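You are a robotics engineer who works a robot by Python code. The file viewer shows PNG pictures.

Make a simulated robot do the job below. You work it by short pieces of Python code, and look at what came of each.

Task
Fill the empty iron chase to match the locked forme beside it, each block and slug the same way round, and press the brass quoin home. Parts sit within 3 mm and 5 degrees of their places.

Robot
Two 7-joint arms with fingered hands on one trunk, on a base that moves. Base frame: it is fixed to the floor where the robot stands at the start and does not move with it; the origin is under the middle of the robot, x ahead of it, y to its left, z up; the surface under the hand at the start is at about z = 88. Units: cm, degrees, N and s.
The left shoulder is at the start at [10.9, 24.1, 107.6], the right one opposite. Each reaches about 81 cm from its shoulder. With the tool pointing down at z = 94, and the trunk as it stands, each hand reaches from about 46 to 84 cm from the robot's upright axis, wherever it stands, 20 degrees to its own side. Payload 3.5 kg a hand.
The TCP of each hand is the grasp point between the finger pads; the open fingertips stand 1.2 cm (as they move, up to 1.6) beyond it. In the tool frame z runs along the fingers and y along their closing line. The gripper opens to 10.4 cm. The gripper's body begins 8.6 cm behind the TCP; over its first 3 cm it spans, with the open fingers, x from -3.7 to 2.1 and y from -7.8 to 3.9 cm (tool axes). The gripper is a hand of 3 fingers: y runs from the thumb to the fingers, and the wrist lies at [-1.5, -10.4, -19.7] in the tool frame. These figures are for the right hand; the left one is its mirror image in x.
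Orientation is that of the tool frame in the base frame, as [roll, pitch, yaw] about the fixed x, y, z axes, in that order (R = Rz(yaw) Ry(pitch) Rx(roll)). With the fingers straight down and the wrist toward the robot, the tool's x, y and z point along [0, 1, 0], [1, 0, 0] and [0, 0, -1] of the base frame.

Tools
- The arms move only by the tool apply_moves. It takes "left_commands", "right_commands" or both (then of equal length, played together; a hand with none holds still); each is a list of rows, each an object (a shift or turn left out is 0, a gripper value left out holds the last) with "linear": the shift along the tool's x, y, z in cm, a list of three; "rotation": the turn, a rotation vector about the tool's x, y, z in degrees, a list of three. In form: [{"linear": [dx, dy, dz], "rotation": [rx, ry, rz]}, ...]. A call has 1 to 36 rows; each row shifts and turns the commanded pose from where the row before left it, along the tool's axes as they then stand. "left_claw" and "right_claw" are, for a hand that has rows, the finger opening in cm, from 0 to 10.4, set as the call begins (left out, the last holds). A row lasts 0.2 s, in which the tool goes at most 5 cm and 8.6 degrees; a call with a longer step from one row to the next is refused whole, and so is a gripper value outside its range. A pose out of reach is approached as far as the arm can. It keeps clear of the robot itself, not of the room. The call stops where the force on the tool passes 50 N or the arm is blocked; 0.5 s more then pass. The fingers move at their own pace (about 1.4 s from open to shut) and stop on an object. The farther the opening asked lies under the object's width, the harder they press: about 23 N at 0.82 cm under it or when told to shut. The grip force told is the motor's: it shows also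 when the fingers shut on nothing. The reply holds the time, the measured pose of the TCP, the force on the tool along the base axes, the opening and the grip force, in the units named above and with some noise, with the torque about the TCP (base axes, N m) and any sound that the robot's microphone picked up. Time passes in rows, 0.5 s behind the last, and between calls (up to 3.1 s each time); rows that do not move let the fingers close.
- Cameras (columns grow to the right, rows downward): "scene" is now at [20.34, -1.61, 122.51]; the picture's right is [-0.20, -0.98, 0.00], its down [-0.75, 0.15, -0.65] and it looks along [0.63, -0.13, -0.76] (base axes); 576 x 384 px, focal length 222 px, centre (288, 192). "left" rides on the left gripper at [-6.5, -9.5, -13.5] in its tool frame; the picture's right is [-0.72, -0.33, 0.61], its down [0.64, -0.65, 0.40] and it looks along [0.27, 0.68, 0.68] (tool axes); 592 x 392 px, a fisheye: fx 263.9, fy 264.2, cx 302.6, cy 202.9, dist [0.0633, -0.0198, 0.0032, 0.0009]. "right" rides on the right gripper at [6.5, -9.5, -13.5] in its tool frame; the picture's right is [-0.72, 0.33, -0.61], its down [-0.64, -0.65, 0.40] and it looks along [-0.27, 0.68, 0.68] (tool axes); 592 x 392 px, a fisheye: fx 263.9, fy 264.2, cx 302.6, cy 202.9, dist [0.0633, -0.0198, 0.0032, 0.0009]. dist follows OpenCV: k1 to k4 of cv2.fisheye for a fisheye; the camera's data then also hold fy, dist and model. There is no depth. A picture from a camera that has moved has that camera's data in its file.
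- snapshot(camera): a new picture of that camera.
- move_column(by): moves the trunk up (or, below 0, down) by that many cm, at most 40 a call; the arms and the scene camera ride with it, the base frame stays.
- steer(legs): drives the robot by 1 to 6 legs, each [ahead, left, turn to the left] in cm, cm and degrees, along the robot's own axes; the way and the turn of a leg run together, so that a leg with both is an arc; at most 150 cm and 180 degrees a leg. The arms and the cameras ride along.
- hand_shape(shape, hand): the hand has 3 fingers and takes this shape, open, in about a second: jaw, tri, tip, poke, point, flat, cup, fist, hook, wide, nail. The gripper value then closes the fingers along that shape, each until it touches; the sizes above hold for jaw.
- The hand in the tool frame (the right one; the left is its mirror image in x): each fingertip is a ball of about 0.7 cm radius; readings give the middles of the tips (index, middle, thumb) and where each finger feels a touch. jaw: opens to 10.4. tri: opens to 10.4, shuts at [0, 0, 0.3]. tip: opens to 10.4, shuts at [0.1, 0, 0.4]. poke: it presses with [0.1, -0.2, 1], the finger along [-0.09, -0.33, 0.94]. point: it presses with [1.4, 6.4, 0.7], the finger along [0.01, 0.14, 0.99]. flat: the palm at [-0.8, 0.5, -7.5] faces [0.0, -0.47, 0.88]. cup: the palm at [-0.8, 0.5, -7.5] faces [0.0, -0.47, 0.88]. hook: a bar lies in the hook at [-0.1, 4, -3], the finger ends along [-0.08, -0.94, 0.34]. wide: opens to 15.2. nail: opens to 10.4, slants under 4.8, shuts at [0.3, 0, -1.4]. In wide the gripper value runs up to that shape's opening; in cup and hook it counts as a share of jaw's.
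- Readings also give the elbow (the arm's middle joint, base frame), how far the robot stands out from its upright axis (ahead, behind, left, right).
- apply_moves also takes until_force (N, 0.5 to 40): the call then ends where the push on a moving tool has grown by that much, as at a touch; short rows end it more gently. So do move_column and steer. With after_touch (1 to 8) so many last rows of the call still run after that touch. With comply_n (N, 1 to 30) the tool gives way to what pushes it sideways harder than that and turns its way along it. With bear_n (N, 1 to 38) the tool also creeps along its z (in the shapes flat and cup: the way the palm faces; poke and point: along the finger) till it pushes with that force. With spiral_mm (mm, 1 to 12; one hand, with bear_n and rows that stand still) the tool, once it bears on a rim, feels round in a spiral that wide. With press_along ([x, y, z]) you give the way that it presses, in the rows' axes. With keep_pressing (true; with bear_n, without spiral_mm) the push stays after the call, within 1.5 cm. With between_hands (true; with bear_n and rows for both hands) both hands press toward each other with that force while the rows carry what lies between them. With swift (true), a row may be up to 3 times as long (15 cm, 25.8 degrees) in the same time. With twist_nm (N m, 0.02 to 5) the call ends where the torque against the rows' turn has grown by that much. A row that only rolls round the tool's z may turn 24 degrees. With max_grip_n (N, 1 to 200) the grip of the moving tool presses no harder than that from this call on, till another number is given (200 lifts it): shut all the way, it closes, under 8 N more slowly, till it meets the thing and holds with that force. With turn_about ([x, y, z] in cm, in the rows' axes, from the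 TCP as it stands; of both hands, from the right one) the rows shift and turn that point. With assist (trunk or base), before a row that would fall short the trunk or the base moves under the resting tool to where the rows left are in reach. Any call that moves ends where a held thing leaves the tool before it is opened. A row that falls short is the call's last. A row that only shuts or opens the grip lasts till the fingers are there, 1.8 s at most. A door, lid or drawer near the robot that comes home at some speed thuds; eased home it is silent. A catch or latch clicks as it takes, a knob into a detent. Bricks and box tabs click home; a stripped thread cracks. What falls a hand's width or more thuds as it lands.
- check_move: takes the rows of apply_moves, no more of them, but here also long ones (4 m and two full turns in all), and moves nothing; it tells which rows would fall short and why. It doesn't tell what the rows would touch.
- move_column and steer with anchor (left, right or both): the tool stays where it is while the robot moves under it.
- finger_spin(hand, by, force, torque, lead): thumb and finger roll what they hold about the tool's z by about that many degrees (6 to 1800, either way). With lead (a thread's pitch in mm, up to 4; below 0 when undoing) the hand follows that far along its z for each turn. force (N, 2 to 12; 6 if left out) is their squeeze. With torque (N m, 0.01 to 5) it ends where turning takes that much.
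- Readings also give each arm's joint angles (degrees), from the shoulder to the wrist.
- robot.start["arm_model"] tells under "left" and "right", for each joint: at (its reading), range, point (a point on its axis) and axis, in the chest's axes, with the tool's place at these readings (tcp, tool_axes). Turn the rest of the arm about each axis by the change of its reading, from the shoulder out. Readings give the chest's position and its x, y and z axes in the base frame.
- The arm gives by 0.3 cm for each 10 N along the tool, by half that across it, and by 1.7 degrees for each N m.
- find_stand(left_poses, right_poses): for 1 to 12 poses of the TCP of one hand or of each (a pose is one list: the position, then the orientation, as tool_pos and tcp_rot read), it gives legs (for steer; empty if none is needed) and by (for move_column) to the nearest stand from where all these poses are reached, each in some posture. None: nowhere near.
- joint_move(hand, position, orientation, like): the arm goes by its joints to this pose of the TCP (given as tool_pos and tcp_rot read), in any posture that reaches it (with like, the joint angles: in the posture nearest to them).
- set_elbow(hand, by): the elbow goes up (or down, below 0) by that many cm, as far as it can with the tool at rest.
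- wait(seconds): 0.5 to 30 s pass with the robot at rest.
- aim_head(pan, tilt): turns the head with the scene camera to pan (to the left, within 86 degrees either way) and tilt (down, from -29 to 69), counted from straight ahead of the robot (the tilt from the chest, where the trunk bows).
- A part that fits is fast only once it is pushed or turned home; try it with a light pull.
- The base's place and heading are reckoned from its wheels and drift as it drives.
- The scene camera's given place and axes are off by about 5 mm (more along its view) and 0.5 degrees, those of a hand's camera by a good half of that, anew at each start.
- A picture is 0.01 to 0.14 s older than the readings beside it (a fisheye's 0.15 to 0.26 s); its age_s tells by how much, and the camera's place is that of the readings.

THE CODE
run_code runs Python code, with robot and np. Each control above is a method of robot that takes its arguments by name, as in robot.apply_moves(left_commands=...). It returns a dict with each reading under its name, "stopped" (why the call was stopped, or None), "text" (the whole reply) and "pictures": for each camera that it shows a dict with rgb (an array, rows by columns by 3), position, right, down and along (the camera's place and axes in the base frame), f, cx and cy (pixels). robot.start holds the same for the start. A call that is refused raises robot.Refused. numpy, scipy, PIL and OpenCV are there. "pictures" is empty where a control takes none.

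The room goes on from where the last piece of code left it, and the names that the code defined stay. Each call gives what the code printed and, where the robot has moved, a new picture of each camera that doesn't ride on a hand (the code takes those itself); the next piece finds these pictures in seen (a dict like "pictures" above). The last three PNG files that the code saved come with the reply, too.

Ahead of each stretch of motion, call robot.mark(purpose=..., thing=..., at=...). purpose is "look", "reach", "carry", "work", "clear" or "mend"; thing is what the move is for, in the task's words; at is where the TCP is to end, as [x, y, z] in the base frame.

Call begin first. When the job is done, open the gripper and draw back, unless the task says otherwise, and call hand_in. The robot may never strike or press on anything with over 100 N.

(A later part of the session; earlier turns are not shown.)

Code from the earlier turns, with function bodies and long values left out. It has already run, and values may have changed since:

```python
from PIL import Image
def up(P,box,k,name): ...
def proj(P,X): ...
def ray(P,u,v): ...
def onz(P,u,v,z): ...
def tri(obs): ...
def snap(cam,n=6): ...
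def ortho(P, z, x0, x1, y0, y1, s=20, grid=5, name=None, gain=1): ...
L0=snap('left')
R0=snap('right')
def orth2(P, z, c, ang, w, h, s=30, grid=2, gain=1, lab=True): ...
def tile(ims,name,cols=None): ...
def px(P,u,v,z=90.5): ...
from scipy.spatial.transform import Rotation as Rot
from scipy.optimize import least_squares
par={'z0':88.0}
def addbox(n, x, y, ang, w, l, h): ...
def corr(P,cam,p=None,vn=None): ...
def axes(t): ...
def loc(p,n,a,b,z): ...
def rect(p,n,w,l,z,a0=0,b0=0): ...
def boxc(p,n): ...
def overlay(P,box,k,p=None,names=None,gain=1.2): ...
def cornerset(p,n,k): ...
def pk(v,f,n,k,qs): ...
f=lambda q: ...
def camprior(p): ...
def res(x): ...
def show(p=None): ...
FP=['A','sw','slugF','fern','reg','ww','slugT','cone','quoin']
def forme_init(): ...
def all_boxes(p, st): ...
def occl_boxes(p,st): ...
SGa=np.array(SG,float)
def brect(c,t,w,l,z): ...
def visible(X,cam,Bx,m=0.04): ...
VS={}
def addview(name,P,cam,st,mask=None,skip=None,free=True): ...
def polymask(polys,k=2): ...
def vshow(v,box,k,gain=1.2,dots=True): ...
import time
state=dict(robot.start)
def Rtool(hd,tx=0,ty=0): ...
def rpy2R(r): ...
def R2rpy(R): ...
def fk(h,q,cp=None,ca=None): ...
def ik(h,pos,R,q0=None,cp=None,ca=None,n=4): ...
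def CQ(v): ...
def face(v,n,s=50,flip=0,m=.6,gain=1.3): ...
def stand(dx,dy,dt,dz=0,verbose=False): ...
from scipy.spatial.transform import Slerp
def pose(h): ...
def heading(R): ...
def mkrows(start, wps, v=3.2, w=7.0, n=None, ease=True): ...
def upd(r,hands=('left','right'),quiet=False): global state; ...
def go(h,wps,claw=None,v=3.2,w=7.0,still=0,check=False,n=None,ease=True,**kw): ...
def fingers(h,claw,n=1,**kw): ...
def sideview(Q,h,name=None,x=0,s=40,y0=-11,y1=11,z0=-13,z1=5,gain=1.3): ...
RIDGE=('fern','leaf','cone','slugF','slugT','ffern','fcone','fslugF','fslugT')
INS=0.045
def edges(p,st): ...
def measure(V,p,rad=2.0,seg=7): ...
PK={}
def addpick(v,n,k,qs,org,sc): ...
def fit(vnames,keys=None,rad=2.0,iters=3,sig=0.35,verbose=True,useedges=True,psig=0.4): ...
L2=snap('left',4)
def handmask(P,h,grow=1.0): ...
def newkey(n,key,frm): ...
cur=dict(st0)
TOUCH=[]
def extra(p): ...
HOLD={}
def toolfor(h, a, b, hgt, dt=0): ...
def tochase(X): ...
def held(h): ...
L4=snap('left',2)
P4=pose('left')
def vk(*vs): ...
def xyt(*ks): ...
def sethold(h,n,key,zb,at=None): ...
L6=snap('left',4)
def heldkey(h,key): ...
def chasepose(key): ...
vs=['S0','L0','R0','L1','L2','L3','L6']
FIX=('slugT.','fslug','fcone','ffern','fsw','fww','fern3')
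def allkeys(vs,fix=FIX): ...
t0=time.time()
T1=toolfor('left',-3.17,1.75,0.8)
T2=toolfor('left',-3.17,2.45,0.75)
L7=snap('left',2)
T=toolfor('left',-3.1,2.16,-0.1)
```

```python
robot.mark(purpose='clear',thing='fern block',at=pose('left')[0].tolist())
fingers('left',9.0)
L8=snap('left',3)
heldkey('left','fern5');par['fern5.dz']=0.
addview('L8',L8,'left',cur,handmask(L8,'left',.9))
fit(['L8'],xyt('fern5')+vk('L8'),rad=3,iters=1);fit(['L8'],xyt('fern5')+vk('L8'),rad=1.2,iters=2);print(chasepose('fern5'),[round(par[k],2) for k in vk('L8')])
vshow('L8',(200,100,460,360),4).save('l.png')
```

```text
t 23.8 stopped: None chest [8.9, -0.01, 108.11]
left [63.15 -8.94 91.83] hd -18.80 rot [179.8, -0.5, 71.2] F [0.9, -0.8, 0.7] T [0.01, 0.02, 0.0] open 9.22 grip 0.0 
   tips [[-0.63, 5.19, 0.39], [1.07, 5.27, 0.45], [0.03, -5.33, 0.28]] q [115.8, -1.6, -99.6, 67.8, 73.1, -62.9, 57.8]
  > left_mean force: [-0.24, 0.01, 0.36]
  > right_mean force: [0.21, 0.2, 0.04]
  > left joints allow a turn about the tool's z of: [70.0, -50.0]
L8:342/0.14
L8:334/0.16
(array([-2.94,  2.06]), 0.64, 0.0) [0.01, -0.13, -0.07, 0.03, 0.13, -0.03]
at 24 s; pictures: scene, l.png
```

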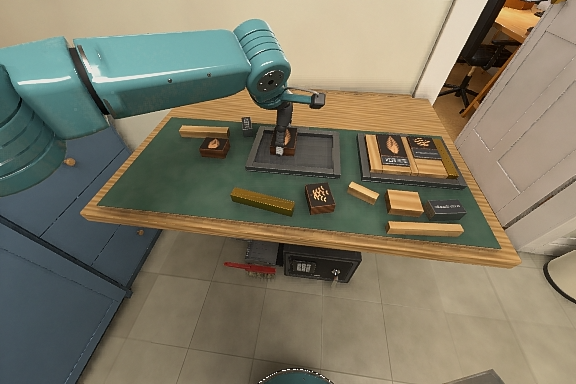

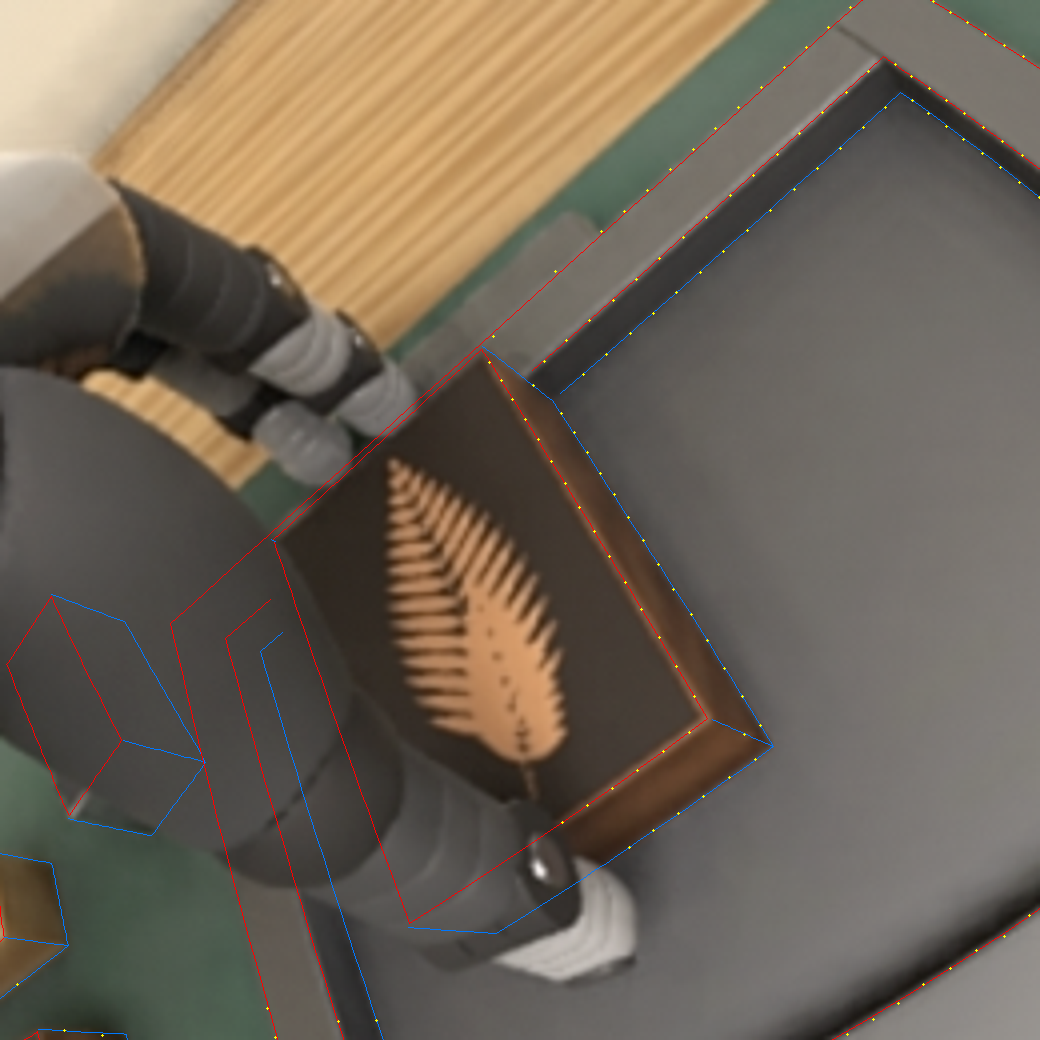

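```python
Q=CQ('S0')
for nm,u,v,z in[('counter corner',97,90,90),('counter front',0,160,90),('cab foot',130,295,0),('cab foot2',75,383,0),('door foot',515,250,0),('door foot2',576,235,0),('bin',545,275,30),('box',490,372,0),('table NL',82,212,89),('table NR',520,260,89),('table FL',194,83,89),('table FR',428,99,89)]: print(nm,onz(Q,u,v,z).round())
ZR=dict(linear=[0,0,0],rotation=[0,0,0])
def both(lw,rw,lag=(0,0),claws=(None,None),v=3.2,w=7.0,check=False,**kw):
    L=[ZR]*lag[0]+mkrows(pose('left'),lw,v,w);Rr=[ZR]*lag[1]+mkrows(pose('right'),rw,v,w);n=max(len(L),len(Rr))
    L+=[ZR]*(n-len(L));Rr+=[ZR]*(n-len(Rr))
    if check: print(n,robot.check_move(left_commands=L,right_commands=Rr)['text']);return
    a=dict(left_commands=L,right_commands=Rr,**kw)
    if claws[0] is not None:a['left_claw']=claws[0]
    if claws[1] is not None:a['right_claw']=claws[1]
    return upd(robot.apply_moves(**a))
p,R=pose('left')
lw=[(p+[0,0,3.5],R),(p+[-3,8,9],R),(np.array([52,28,103.]),Rtool(-25))]
Rs=Rtool(par['slugF.t']+90);ps=loc(par,'slugF',0,0,95.5)
rw=[(np.array([58,-13,108.]),Rtool(0)),(ps+[-1,-1,3],Rs),(ps,Rs)]
both(lw,rw,lag=(0,6),check=True)
```

```text
counter corner [102.  44.  90.]
counter front [70. 54. 90.]
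cab foot [70. 73.  0.]
cab foot2 [37. 87.  0.]
door foot [  51. -145.   -0.]
door foot2 [  52. -191.   -0.]
bin [  32. -113.   30.]
box [  6. -87.   0.]
table NL [51. 31. 89.]
table NR [ 27. -40.  89.]
table FL [103.  15.  89.]
table FR [ 77. -57.  89.]
24 every row is in reach
left fingertips at the last pose, as now bent (base frame): [[56.5, 25.3, 102.5], [57.3, 26.8, 102.5], [47.3, 30.3, 102.7]]
right fingertips at the last pose, as now bent (base frame): [[76.9, -0.6, 95.3], [77.0, -2.3, 95.2], [65.2, -1.1, 95.4]]
at 24 s; pictures: scene
```

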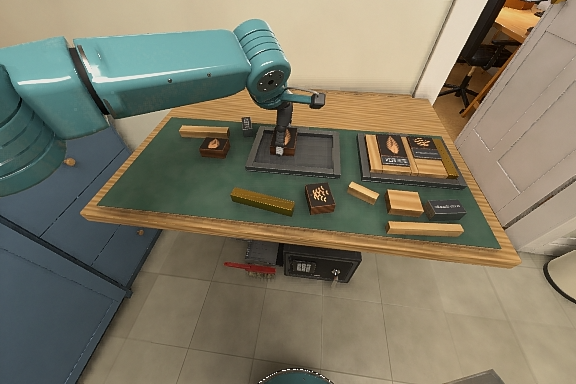

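```python
def over(n,h,z,off=90,xoff=None,key=None):
    key=key or n;R=Rtool(par[key+'.t']+off);xo=(-.2 if h=='right' else .2) if xoff is None else xoff
    return np.array([par[key+'.x'],par[key+'.y'],z])-R[:,0]*xo,R
ps,Rs=over('slugF','right',95.0)
rw=[(np.array([58,-13,108.]),Rtool(0)),(ps+[-1,-1,3],Rs),(ps,Rs)]
robot.mark(purpose='reach',thing='FERN slug',at=ps.tolist())
both(lw,rw,lag=(0,6),claws=(None,7.4))
R1=snap('right',4);S7=snap('scene',4)
addview('R1',R1,'right',cur,handmask(R1,'right',.9));addview('S7',S7,'scene',cur)
vshow('R1',(0,40,392,392),3,dots=False).save('r.png')
```

```text
t 29.3 stopped: None chest [9.02, -0.07, 107.94]
left [ 51.89  27.98 102.91] hd -25.40 rot [-179.9, 0.2, 64.6] F [-0.6, 0.0, -0.2] T [-0.01, -0.01, 0.01] open 9.16 grip 0.0 
   tips [[-0.63, 5.19, 0.39], [1.09, 5.17, 0.44], [0.03, -5.33, 0.28]] q [128.7, 68.7, -88.9, 112.5, 94.7, -73.6, 21.3]
right [71.02 -1.01 95.18] hd -0.90 rot [180.0, 0.2, 89.1] F [0.3, -0.2, -0.5] T [0.03, -0.03, 0.0] open 7.75 grip 0.1 
   tips [[0.64, 4.39, 0.45], [-1.09, 4.39, 0.44], [-0.01, -4.47, 0.28]] q [113.6, 1.4, -91.4, 51.7, 68.1, -72.1, 54.9]
  > left joints allow a turn about the tool's z of: [130.0, -170.0]
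  > right joints allow a turn about the tool's z of: [30.0, -60.0]
at 29 s; pictures: scene, r.png
```

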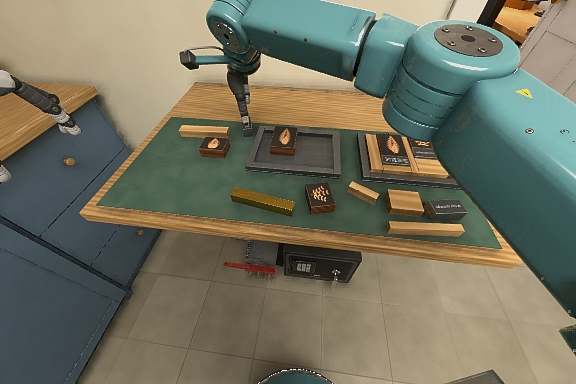

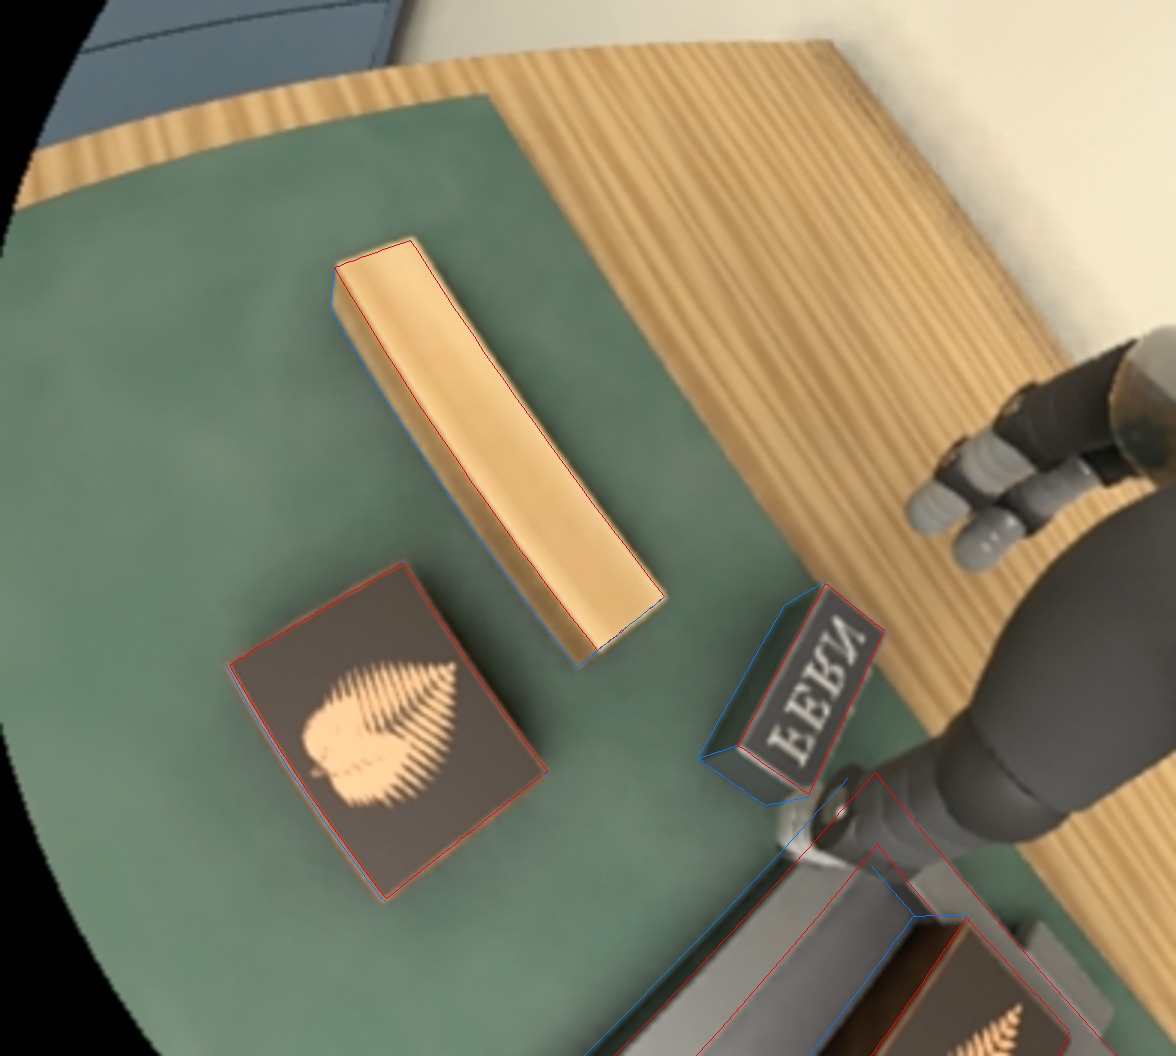

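```python
ck=lambda c:['%s.%d'%(c,i) for i in range(6)]
fit(['R0','R1'],ck('right')+vk('R1'),rad=2,iters=2);print([round(par[k],2) for k in ck('right')+vk('R1')])
newkey('slugF','slugF1','slugF');cur['slugF']=('slugF1','mat');VS['R1']['st']=dict(cur)
fit(['R1'],xyt('slugF1'),rad=1.5,iters=2);print([round(par[k],2) for k in xyt('slugF1','slugF')])
pg,Rg=over('slugF','right',90.95,key='slugF1')
robot.mark(purpose='reach',thing='FERN slug',at=pg.tolist())
go('right',[(pg,Rg)],v=1.4,until_force=5)
if not state['stopped']: fingers('right',0)
R2=snap('right',3);P2=pose('right')
newkey('slugF','slugF2','slugF1');cur['slugF']=('slugF2','mat');addview('R2',R2,'right',cur,handmask(R2,'right',.85))
fit(['R2'],xyt('slugF2')+vk('R2'),rad=3,iters=1);fit(['R2'],xyt('slugF2')+vk('R2'),rad=1.5,iters=2);print([round(par[k],2) for k in xyt('slugF2')+vk('R2')])
sethold('right','slugF','slugF2',par['z0'])
vshow('R2',(130,130,392,360),4).save('r.png')
```

```text
R0:245/0.13 R1:199/0.12
[-0.3, 0.03, -0.44, 0.44, -0.35, 0.05, 0.05, 0.02, -0.06, -0.02, -0.01, 0.25]
R1:197/0.13
[71.07, -1.18, -90.78, 71.06, -1.2, -90.94]
t 31.4 stopped: None chest [9.15, -0.01, 107.67]
right [71.06 -0.94 90.77] hd -0.90 rot [179.8, -0.3, 89.1] F [0.2, -0.7, 0.5] T [0.0, -0.03, -0.02] open 7.75 grip 0.1 
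   tips [[0.64, 4.39, 0.45], [-1.09, 4.39, 0.44], [-0.01, -4.47, 0.28]] q [110.7, 2.4, -95.1, 54.6, 66.7, -68.1, 59.1]
  > right joints allow a turn about the tool's z of: [30.0, -60.0]
t 33.1 stopped: None chest [9.16, -0.01, 107.67]
right [71.09 -0.97 90.79] hd -1.00 rot [179.8, -0.3, 89.0] F [0.1, 0.8, -0.8] T [0.0, 0.03, -0.03] open 5.38 grip 21.2 
   tips [[0.62, 3.08, 0.53], [-1.06, 3.26, 0.4], [0.02, -3.71, 0.31]] q [110.8, 2.4, -95.1, 54.5, 66.7, -68.1, 59.1]
  > left_mean force: [-0.24, 0.08, 0.1]
  > right_mean force: [0.09, -0.11, 0.1]
  > right_touch: [[0.59, 2.51, 0.54], -, [-0.06, -3.0, 0.32]]
  > right joints allow a turn about the tool's z of: [30.0, -60.0]
R2:216/0.10
R2:221/0.12
[70.9, -1.15, -91.63, -0.0, 0.11, -0.02, 0.04, 0.1, -0.02]
part bottom middle in tool [-0.19 -0.19  1.78] turn -90.63
at 33 s; pictures: scene, r.png
```

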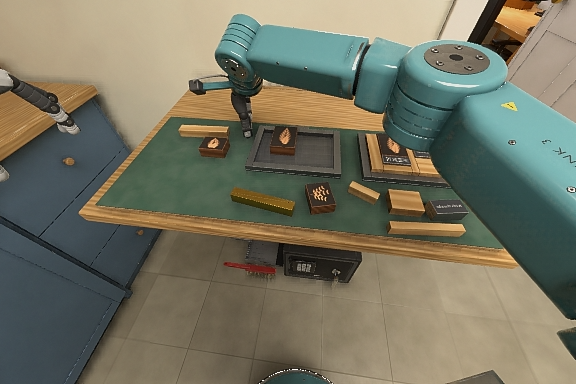

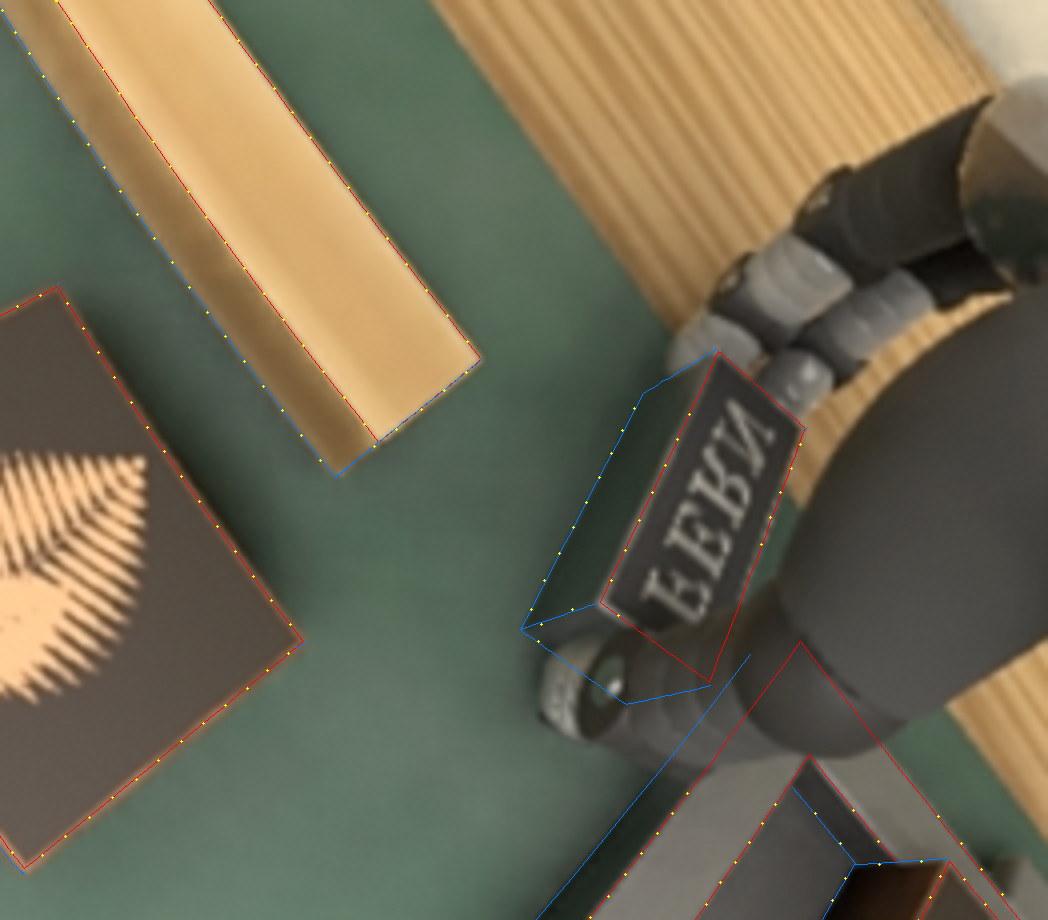

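```python
p,R=pose('right')
robot.mark(purpose='carry',thing='FERN slug',at=toolfor('right',-2.94,-3.4,2.8)[0].tolist())
go('right',[(p+[0,0,1.2],R)],n=3,still=2)
R3=snap('right',2)
tile([Image.fromarray(P['rgb']).crop((230,180,380,340)).resize((675,720),Image.BICUBIC) for P in(R2,R3)],'r.png')
```

```text
t 34.4 stopped: None chest [9.17, -0.01, 107.67]
right [71.06 -0.83 91.9 ] hd -1.00 rot [179.8, -0.3, 89.0] F [-0.7, -0.8, -1.5] T [0.02, 0.01, 0.01] open 4.64 grip 22.5 
   tips [[0.59, 3.04, 0.48], [-1.13, 3.05, 0.48], [-0.05, -3.36, 0.34]] q [111.8, 2.4, -94.2, 54.2, 67.3, -69.2, 58.2]
  > left_mean force: [-0.41, 0.25, 0.07]
  > right_mean force: [0.31, -0.2, -1.75]
  > right_touch: [[0.64, 2.66, 0.41], [-1.01, 2.58, 0.37], [0.03, -2.84, 0.24]]
  > right joints allow a turn about the tool's z of: [30.0, -60.0]
at 34 s; pictures: scene, r.png
```

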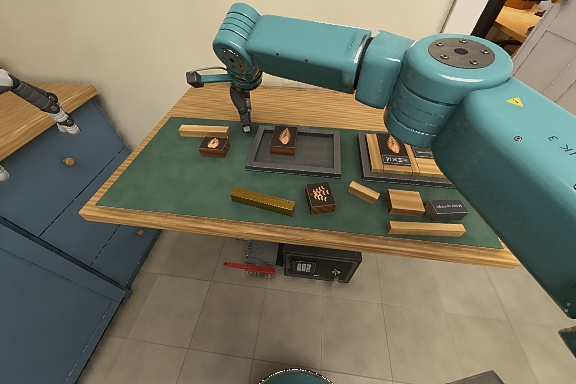

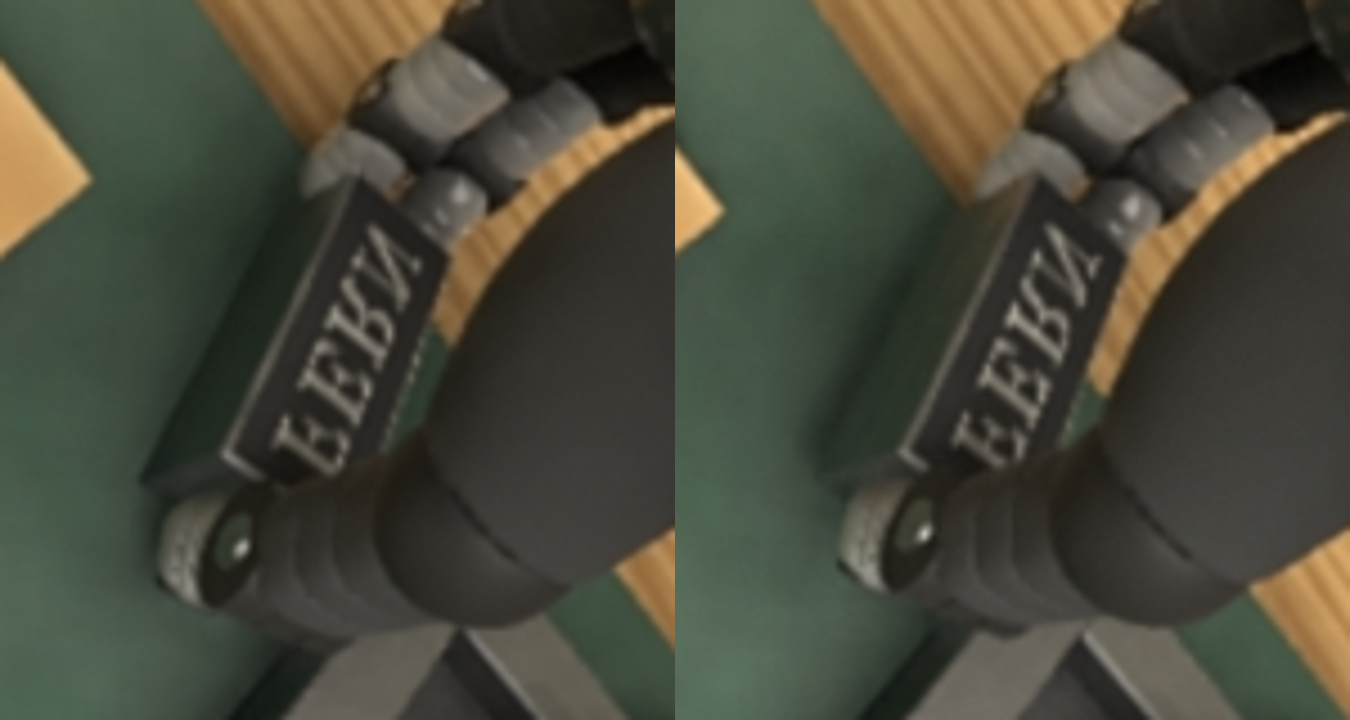

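```python
def partM(p,key):
    A,B=axes(p[key+'.t']);M=np.stack([A,B,[0,0,1]],1)
    if key+'.ra' in p: M=M@Rot.from_rotvec(np.radians([p[key+'.ra'],p[key+'.rb'],0])).as_matrix()
    return M
def flatM(t): A,B=axes(t);return np.stack([A,B,[0,0,1]],1)
def all_boxes(p,st):   # (name, bottom middle, axes, w,l,h)
    Bx=[];z0=p['z0']
    for n,(key,lev) in st.items():
        zb=z0+(p['hf'] if lev=='ch' else 0)+p.get(key+'.dz',0)
        Bx.append((n,np.array([p[key+'.x'],p[key+'.y'],zb]),partM(p,key),p[n+'.w'],p[n+'.l'],p[n+'.h']))
    M=flatM(p['fo.t']);c=np.array([p['fo.x'],p['fo.y'],z0+p['hf']])
    for n in FP: Bx.append(('f'+n,c+M[:,0]*p['f'+n+'.a']+M[:,1]*p['f'+n+'.b'],M,p[n+'.w'],p[n+'.l'],p[n+'.h']))
    return Bx
def occl_boxes(p,st):
    Bx=all_boxes(p,st); W,H,r=p['W'],p['H'],p['rim']
    for n in('ch','fo'):
        for a,b,w,l in((-(W+r)/2,0,r,H+2*r),((W+r)/2,0,r,H+2*r),(0,(H+r)/2,W,r),(0,-(H+r)/2,W,r),(0,H/2+r+.75,5,1.5)):
            Bx.append((n,loc(p,n,a,b,p['z0']),flatM(p[n+'.t']),w,l,p['hr']))
    return Bx
def visible(X,cam,Bx,m=0.04):
    ok=np.ones(len(X),bool)
    for n,c,M,w,l,hh in Bx:
        cc=c+M[:,2]*hh/2;h=np.array([w/2,l/2,hh/2])-m
        o=(X-cc)@M;d=(cam-X)@M;d[np.abs(d)<1e-9]=1e-9
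        t1=(-h-o)/d;t2=(h-o)/d;tn=np.minimum(t1,t2).max(1);tf=np.maximum(t1,t2).min(1)
        ok&=~((tn<tf)&(tf>0)&(tn<1))
    return ok
NX=[1,2,3,0]
def edges(p,st,ins=True):
    E=[];lab=[]
    for n,c,M,w,l,h in all_boxes(p,st):
        Bo=c+(SGa*[w/2,l/2])@M[:,:2].T;T=Bo+M[:,2]*h;Ti=T
        if ins and n in RIDGE: Ti=T-INS*SGa@M[:,:2].T
        E+=[np.stack([Ti,Ti[NX]],1),np.stack([Bo,Bo[NX]],1),np.stack([T,Bo],1)]
        lab+=[(n,k,i) for k in 'tbv' for i in range(4)]
    W,H,r=p['W'],p['H'],p['rim']
    for n in('ch','fo'):
        M=flatM(p[n+'.t'])
        for k,w,l,z in(('I',W,H,p['hr']),('O',W+2*r,H+2*r,p['hr']),('i',W,H,p['hf']),('o',W+2*r,H+2*r,0)):
            T=np.array([p[n+'.x'],p[n+'.y'],p['z0']+z])+(SGa*[w/2,l/2])@M[:,:2].T;E.append(np.stack([T,T[NX]],1));lab+=[(n,k,i) for i in range(4)]
    return np.concatenate(E),lab
_edges0=lambda p,st:edges(p,st,False)
def six(k): return xyt(k)+[k+'.dz',k+'.ra',k+'.rb']
def heldkey(h,key):
    p,R=pose(h);X=p+R@HOLD[h]['p'];Rp=R@HOLD[h]['R'];t=float(heading(Rp));rv=np.degrees(Rot.from_matrix(flatM(t).T@Rp).as_rotvec())
    par.update({key+'.x':float(X[0]),key+'.y':float(X[1]),key+'.t':t,key+'.dz':float(X[2]-par['z0']-par['hf']),key+'.ra':float(rv[0]),key+'.rb':float(rv[1])});cur[HOLD[h]['n']]=(key,'ch')
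def chasepose(key): return tochase([par[key+'.x'],par[key+'.y'],0])[:2].round(2),'turn %.2f'%((par[key+'.t']-par['ch.t']+90)%180-90),'dz %.2f ra %.1f rb %.1f'%(par.get(key+'.dz',0),par.get(key+'.ra',0),par.get(key+'.rb',0))
def rehold(h,key,v):
    # in-hand pose from a fitted view; the view's own small pose correction is taken out
    p,R=pose(h);e=np.array([par[k] for k in vk(v)]);Q=corr(VS[v]['P'],h);Rv=Rot.from_rotvec(np.radians(e[3:])).as_matrix()
    X=np.array([par[key+'.x'],par[key+'.y'],par['z0']+par['hf']+par[key+'.dz']]);X=Q['position']+Rv.T@(X-Q['position']-e[:3])
    HOLD[h].update(p=R.T@(X-p),R=R.T@Rv.T@partM(par,key));print('in tool',HOLD[h]['p'].round(2),'up',HOLD[h]['R'][:,2].round(3))
heldkey('right','slugF3');addview('R3',R3,'right',cur,handmask(R3,'right',.8))
fit(['R3'],six('slugF3')+vk('R3'),rad=3,iters=2);fit(['R3'],six('slugF3')+vk('R3'),rad=1.5,iters=2);print([round(par[k],2) for k in six('slugF3')],[round(fit.sd[k],2) for k in six('slugF3')])
vshow('R3',(230,180,380,340),6).save('r.png')
```

```text
R3:204/0.12
R3:206/0.12
[70.84, -0.8, -91.5, 0.51, 0.02, -0.16] [np.float64(0.4), np.float64(0.14), np.float64(1.03), np.float64(0.28), np.float64(1.49), np.float64(1.39)]
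at 34 s; pictures: r.png
```

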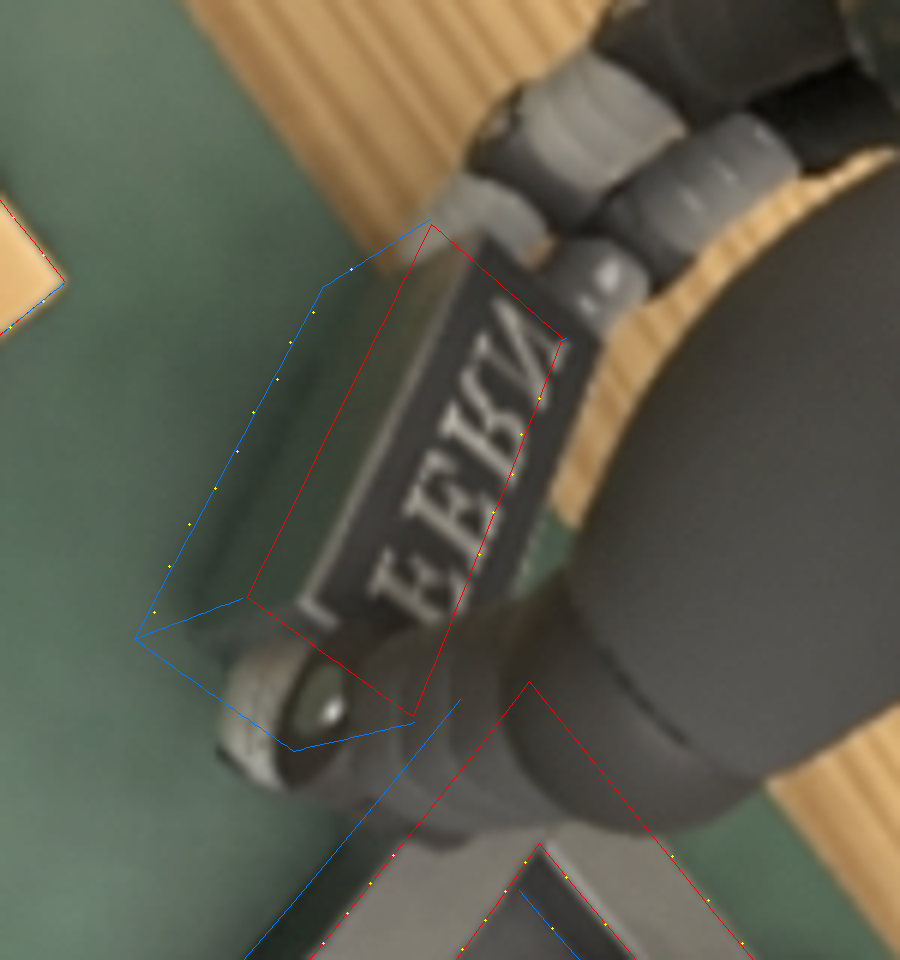

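```python
def fit(vnames,keys,rad=2.0,iters=3,sig=0.35,verbose=True,useedges=True,psig=0.4,noedge=()):
    wk=np.array([8. if k.endswith(('.ra','.rb','.t')) else 1.5 for k in keys])
    for it in range(iters):
        M={v:measure(VS[v],par,rad) for v in vnames}
        for v in vnames:
            m=M[v];m['w']=np.minimum(1,m['g']/0.05)**.5*np.array([m['lab'][e][0] not in noedge for e in m['ei']])
        x0=np.array([par[k] for k in keys])
        def res(x,split=False):
            p=dict(par);p.update(zip(keys,x));r=[];cache={}
            for v in vnames:
                V=VS[v];m=M[v];kk=str(V['st'])
                if kk not in cache: cache[kk]=edges(p,V['st'])[0]
                E=cache[kk];Q=corr(V['P'],V['cam'],p,v)
                X=E[m['ei'],0]*(1-m['t'])+E[m['ei'],1]*m['t']
                e=((proj(Q,X)-m['uv'])*m['nr']).sum(1)
                if split: r.append(e); continue
                e=e/sig*m['w']
                if useedges or v not in PK: r.append(0.6*np.sign(e)*np.sqrt(2*np.log1p(e*e/2)))
                if v in PK: r.append(((proj(Q,E[[i for i,_ in PK[v]],0])-np.array([u for _,u in PK[v]]))/(psig if (noedge or not useedges) else 1.0)).ravel())
            if split: return r
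            vp=[p['%s.%d'%(v,i)]/(.06 if i<3 else .12) for v in vnames if v+'.0' in p for i in range(6)]
            return np.concatenate(r+[camprior(p),vp,[(p['z0']-88.2)/.5],(x-x0)/wk,extra(p),extra2(p)])
        o=least_squares(res,x0,max_nfev=10);par.update(zip(keys,map(float,o.x)))
    if verbose: print(' '.join('%s:%d/%.2f'%(v,len(e),np.median(np.abs(e))) for v,e in zip(vnames,res(o.x,True))))
    fit.sd=dict(zip(keys,np.sqrt(np.diag(np.linalg.inv(o.jac.T@o.jac)))));fit.M=M
HP={}  # held priors: key -> (pose, y of middle in tool from touches, z of middle)
def extra2(p):
    r=[]
    for key,(n,(pp,R),y,z) in HP.items():
        M=partM(p,key);X=np.array([p[key+'.x'],p[key+'.y'],p['z0']+p['hf']+p[key+'.dz']])+M[:,2]*p[n+'.h']*.6
        q=(X-pp)@R;r+=[(q[1]-y)/.06,(q[2]-z)/.1]
    return r
def touchy(h):
    t=state[h+'_touch'];f=[q[1] for q in t[:2] if q is not None and not isinstance(q,str)];return (np.mean(f)+t[2][1])/2
def heldprior(h,key):
    n=HOLD[h]['n'];HP[key]=(n,pose(h),touchy(h),HOLD[h]['p'][2]-par[n+'.h']*.6)
print(state['right_touch'])
def prt(keys): print(' '.join('%s=%.2f(%.2f)'%(k,par[k],fit.sd.get(k,0)) for k in keys))
heldkey('right','slugF3');heldprior('right','slugF3')
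addpick('R3','slugF','t',[(478,232),(300,603),(603,342)],(230,180),6);addpick('R3','slugF','b',[(186,634)],(230,180),6)
fit(['R3'],six('slugF3')+vk('R3'),rad=1.5,iters=2,noedge=('slugF',));prt(six('slugF3'))
VS['R3']['skip']=[('slugF','b')]
fit(['R3'],six('slugF3')+vk('R3'),rad=1.2,iters=2);prt(six('slugF3'))
vshow('R3',(230,180,380,340),6).save('r.png')
```

```text
[[0.64, 2.66, 0.41], [-1.01, 2.58, 0.37], [0.03, -2.84, 0.24]]
R3:202/0.12
slugF3.x=71.10(0.05) slugF3.y=-1.25(0.04) slugF3.t=-91.59(0.35) slugF3.dz=0.69(0.06) slugF3.ra=-0.95(0.80) slugF3.rb=0.61(0.58)
R3:199/0.08
slugF3.x=71.00(0.06) slugF3.y=-1.18(0.07) slugF3.t=-91.85(0.65) slugF3.dz=0.79(0.07) slugF3.ra=-2.14(1.36) slugF3.rb=-0.16(1.19)
at 34 s; pictures: r.png
```

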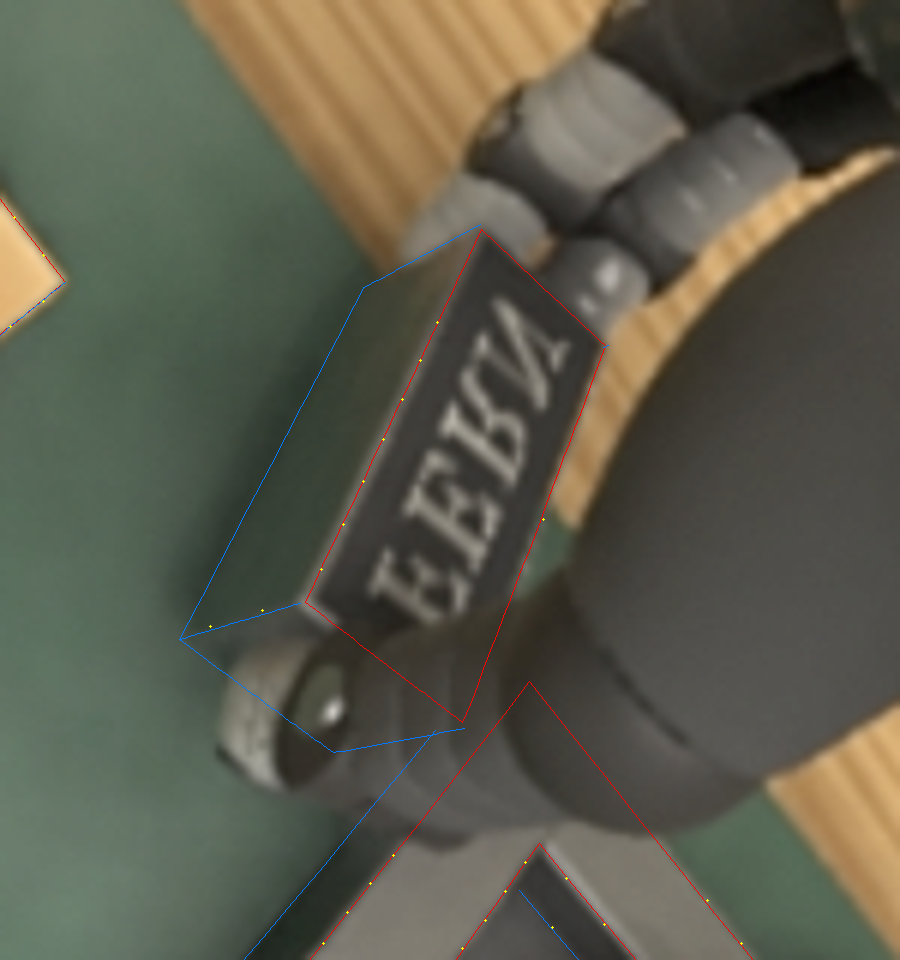

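```python
fit(['R3'],six('slugF3')+vk('R3'),rad=1.5,iters=1,noedge=('slugF',));rehold('right','slugF3','R3')
def toolfor(h,a,b,hgt,dt=0,level=0.):
    # level: share of the part's tilt in the hand that the tool makes up for
    Rh=HOLD[h]['R'];Rp=flatM(par['ch.t']+dt);R=Rp@Rh.T
    R0=Rtool(heading(R));R=Slerp([0,1],Rot.from_matrix([R0,R]))(level).as_matrix()
    return loc(par,'ch',a,b,par['z0']+par['hf']+hgt)-R@HOLD[h]['p'],R
p,R=pose('right');T=toolfor('right',-2.94,-3.7,1.3);print(T[0],heading(T[1]))
wps=[(p+[0,0,2.4],R),((p+T[0])/2*[1,1,0]+[0,0,95.2],Rtool(36)),(T[0]+[0,0,2.2],T[1]),T]
robot.mark(purpose='carry',thing='FERN slug',at=T[0].tolist())
go('right',wps,check=True)
go('right',wps,v=2.2,w=5.5);print(held('right'))
R4=snap('right',4);heldkey('right','slugF4');heldprior('right','slugF4');addview('R4',R4,'right',cur,handmask(R4,'right',.8))
vshow('R4',(0,40,392,392),3,dots=False).save('r.png')
```

```text
R3:204/0.12
in tool [-0.52 -0.01  1.69] up [-0.011 -0.008 -1.   ]
[56.93947993 -7.2911805  92.3849288 ] 71.85903278656633
14 every row is in reach
right fingertips at the last pose, as now bent (base frame): [[57.4, -4.4, 92.2], [59.0, -4.8, 92.2], [56.0, -10.7, 92.3]]
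t 38.1 stopped: None chest [8.99, -0.02, 108.11]
right [57.2  -7.47 92.56] hd 72.20 rot [179.9, -0.4, 162.2] F [-0.4, -1.3, -2.1] T [0.02, 0.0, -0.04] open 4.58 grip 22.5 
   tips [[0.59, 3.04, 0.48], [-1.13, 3.05, 0.48], [-0.09, -3.41, 0.29]] q [103.2, 34.5, -79.2, 89.9, 100.4, -64.8, -18.5]
  > right_touch: [[0.64, 2.56, 0.36], [-1.09, 2.55, 0.42], [-0.1, -2.93, 0.35]]
  > right joints allow a turn about the tool's z of: [190.0, -80.0]
(array([-2.86, -3.41,  1.47]), np.float64(0.34))
at 38 s; pictures: scene, r.png
```

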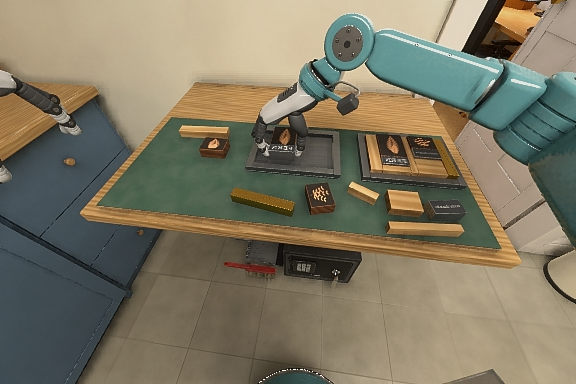

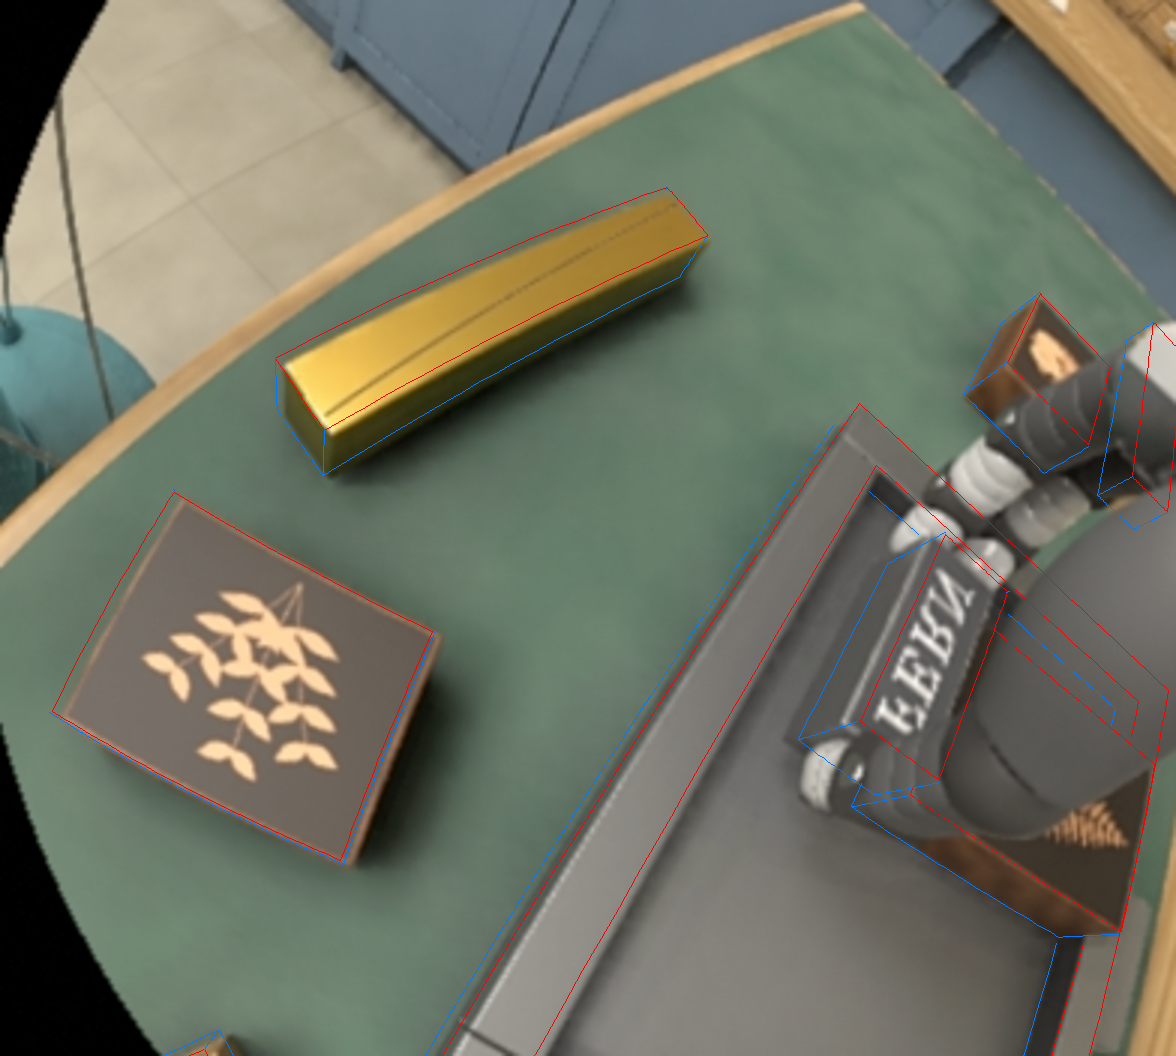

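```python
def camintool(P,ps):
    p,R=ps;return ((P['position']-p)@R).round(2),(P['along']@R).round(4),(P['right']@R).round(4)
for nm,P,ps in(('R0',R0,(np.array(robot.start['right_tool_pos']),rpy2R(robot.start['right_tcp_rot']))),('R2',R2,P2),('R3',R3,HP['slugF3'][1]),('R4',R4,HP['slugF4'][1])): print(nm,*camintool(P,ps))
for nm,P,ps in(('L0',L0,(np.array(robot.start['left_tool_pos']),rpy2R(robot.start['left_tcp_rot']))),('L2',L2,TOUCH[0][1]),('L4',L4,P4)): print(nm,*camintool(P,ps))
for v in('R1','R2','R3'):print(v,[round(par[k],2) for k in vk(v)])
for i in range(3): print(robot.snapshot(camera='right')['pictures']['right']['position'])
tile([Image.fromarray(P['rgb']).crop((230,180,380,340)).resize((675,720),Image.BICUBIC) for P in(R3,R4)],'r.png')
```

```text
R0 [  6.29  -9.44 -13.54] [-0.2683  0.6829  0.6795] [-0.7185  0.3279 -0.6133]
R2 [  6.47  -9.47 -13.45] [-0.2691  0.684   0.6781] [-0.7181  0.3267 -0.6145]
R3 [  6.32  -9.48 -13.69] [-0.2695  0.684   0.6779] [-0.7184  0.3258 -0.6144]
R4 [  6.64  -9.59 -13.48] [-0.2708  0.6823  0.679 ] [-0.7171  0.3275 -0.6152]
L0 [ -6.56  -9.5  -13.44] [0.2707 0.683  0.6785] [-0.7181 -0.326   0.6147]
L2 [ -6.41  -9.49 -13.44] [0.2698 0.6837 0.678 ] [-0.719  -0.3253  0.6143]
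L4 [ -6.41  -9.41 -13.46] [0.2667 0.6842 0.6788] [-0.7181 -0.3288  0.6135]
R1 [0.05, 0.02, -0.06, -0.02, -0.01, 0.25]
R2 [-0.0, 0.11, -0.02, 0.04, 0.1, -0.02]
R3 [0.07, 0.09, -0.11, 0.04, 0.06, -0.06]
[ 48.03 -14.62 106.07]
[ 48.03 -14.62 106.07]
[ 48.03 -14.62 106.07]
at 38 s; pictures: r.png
```

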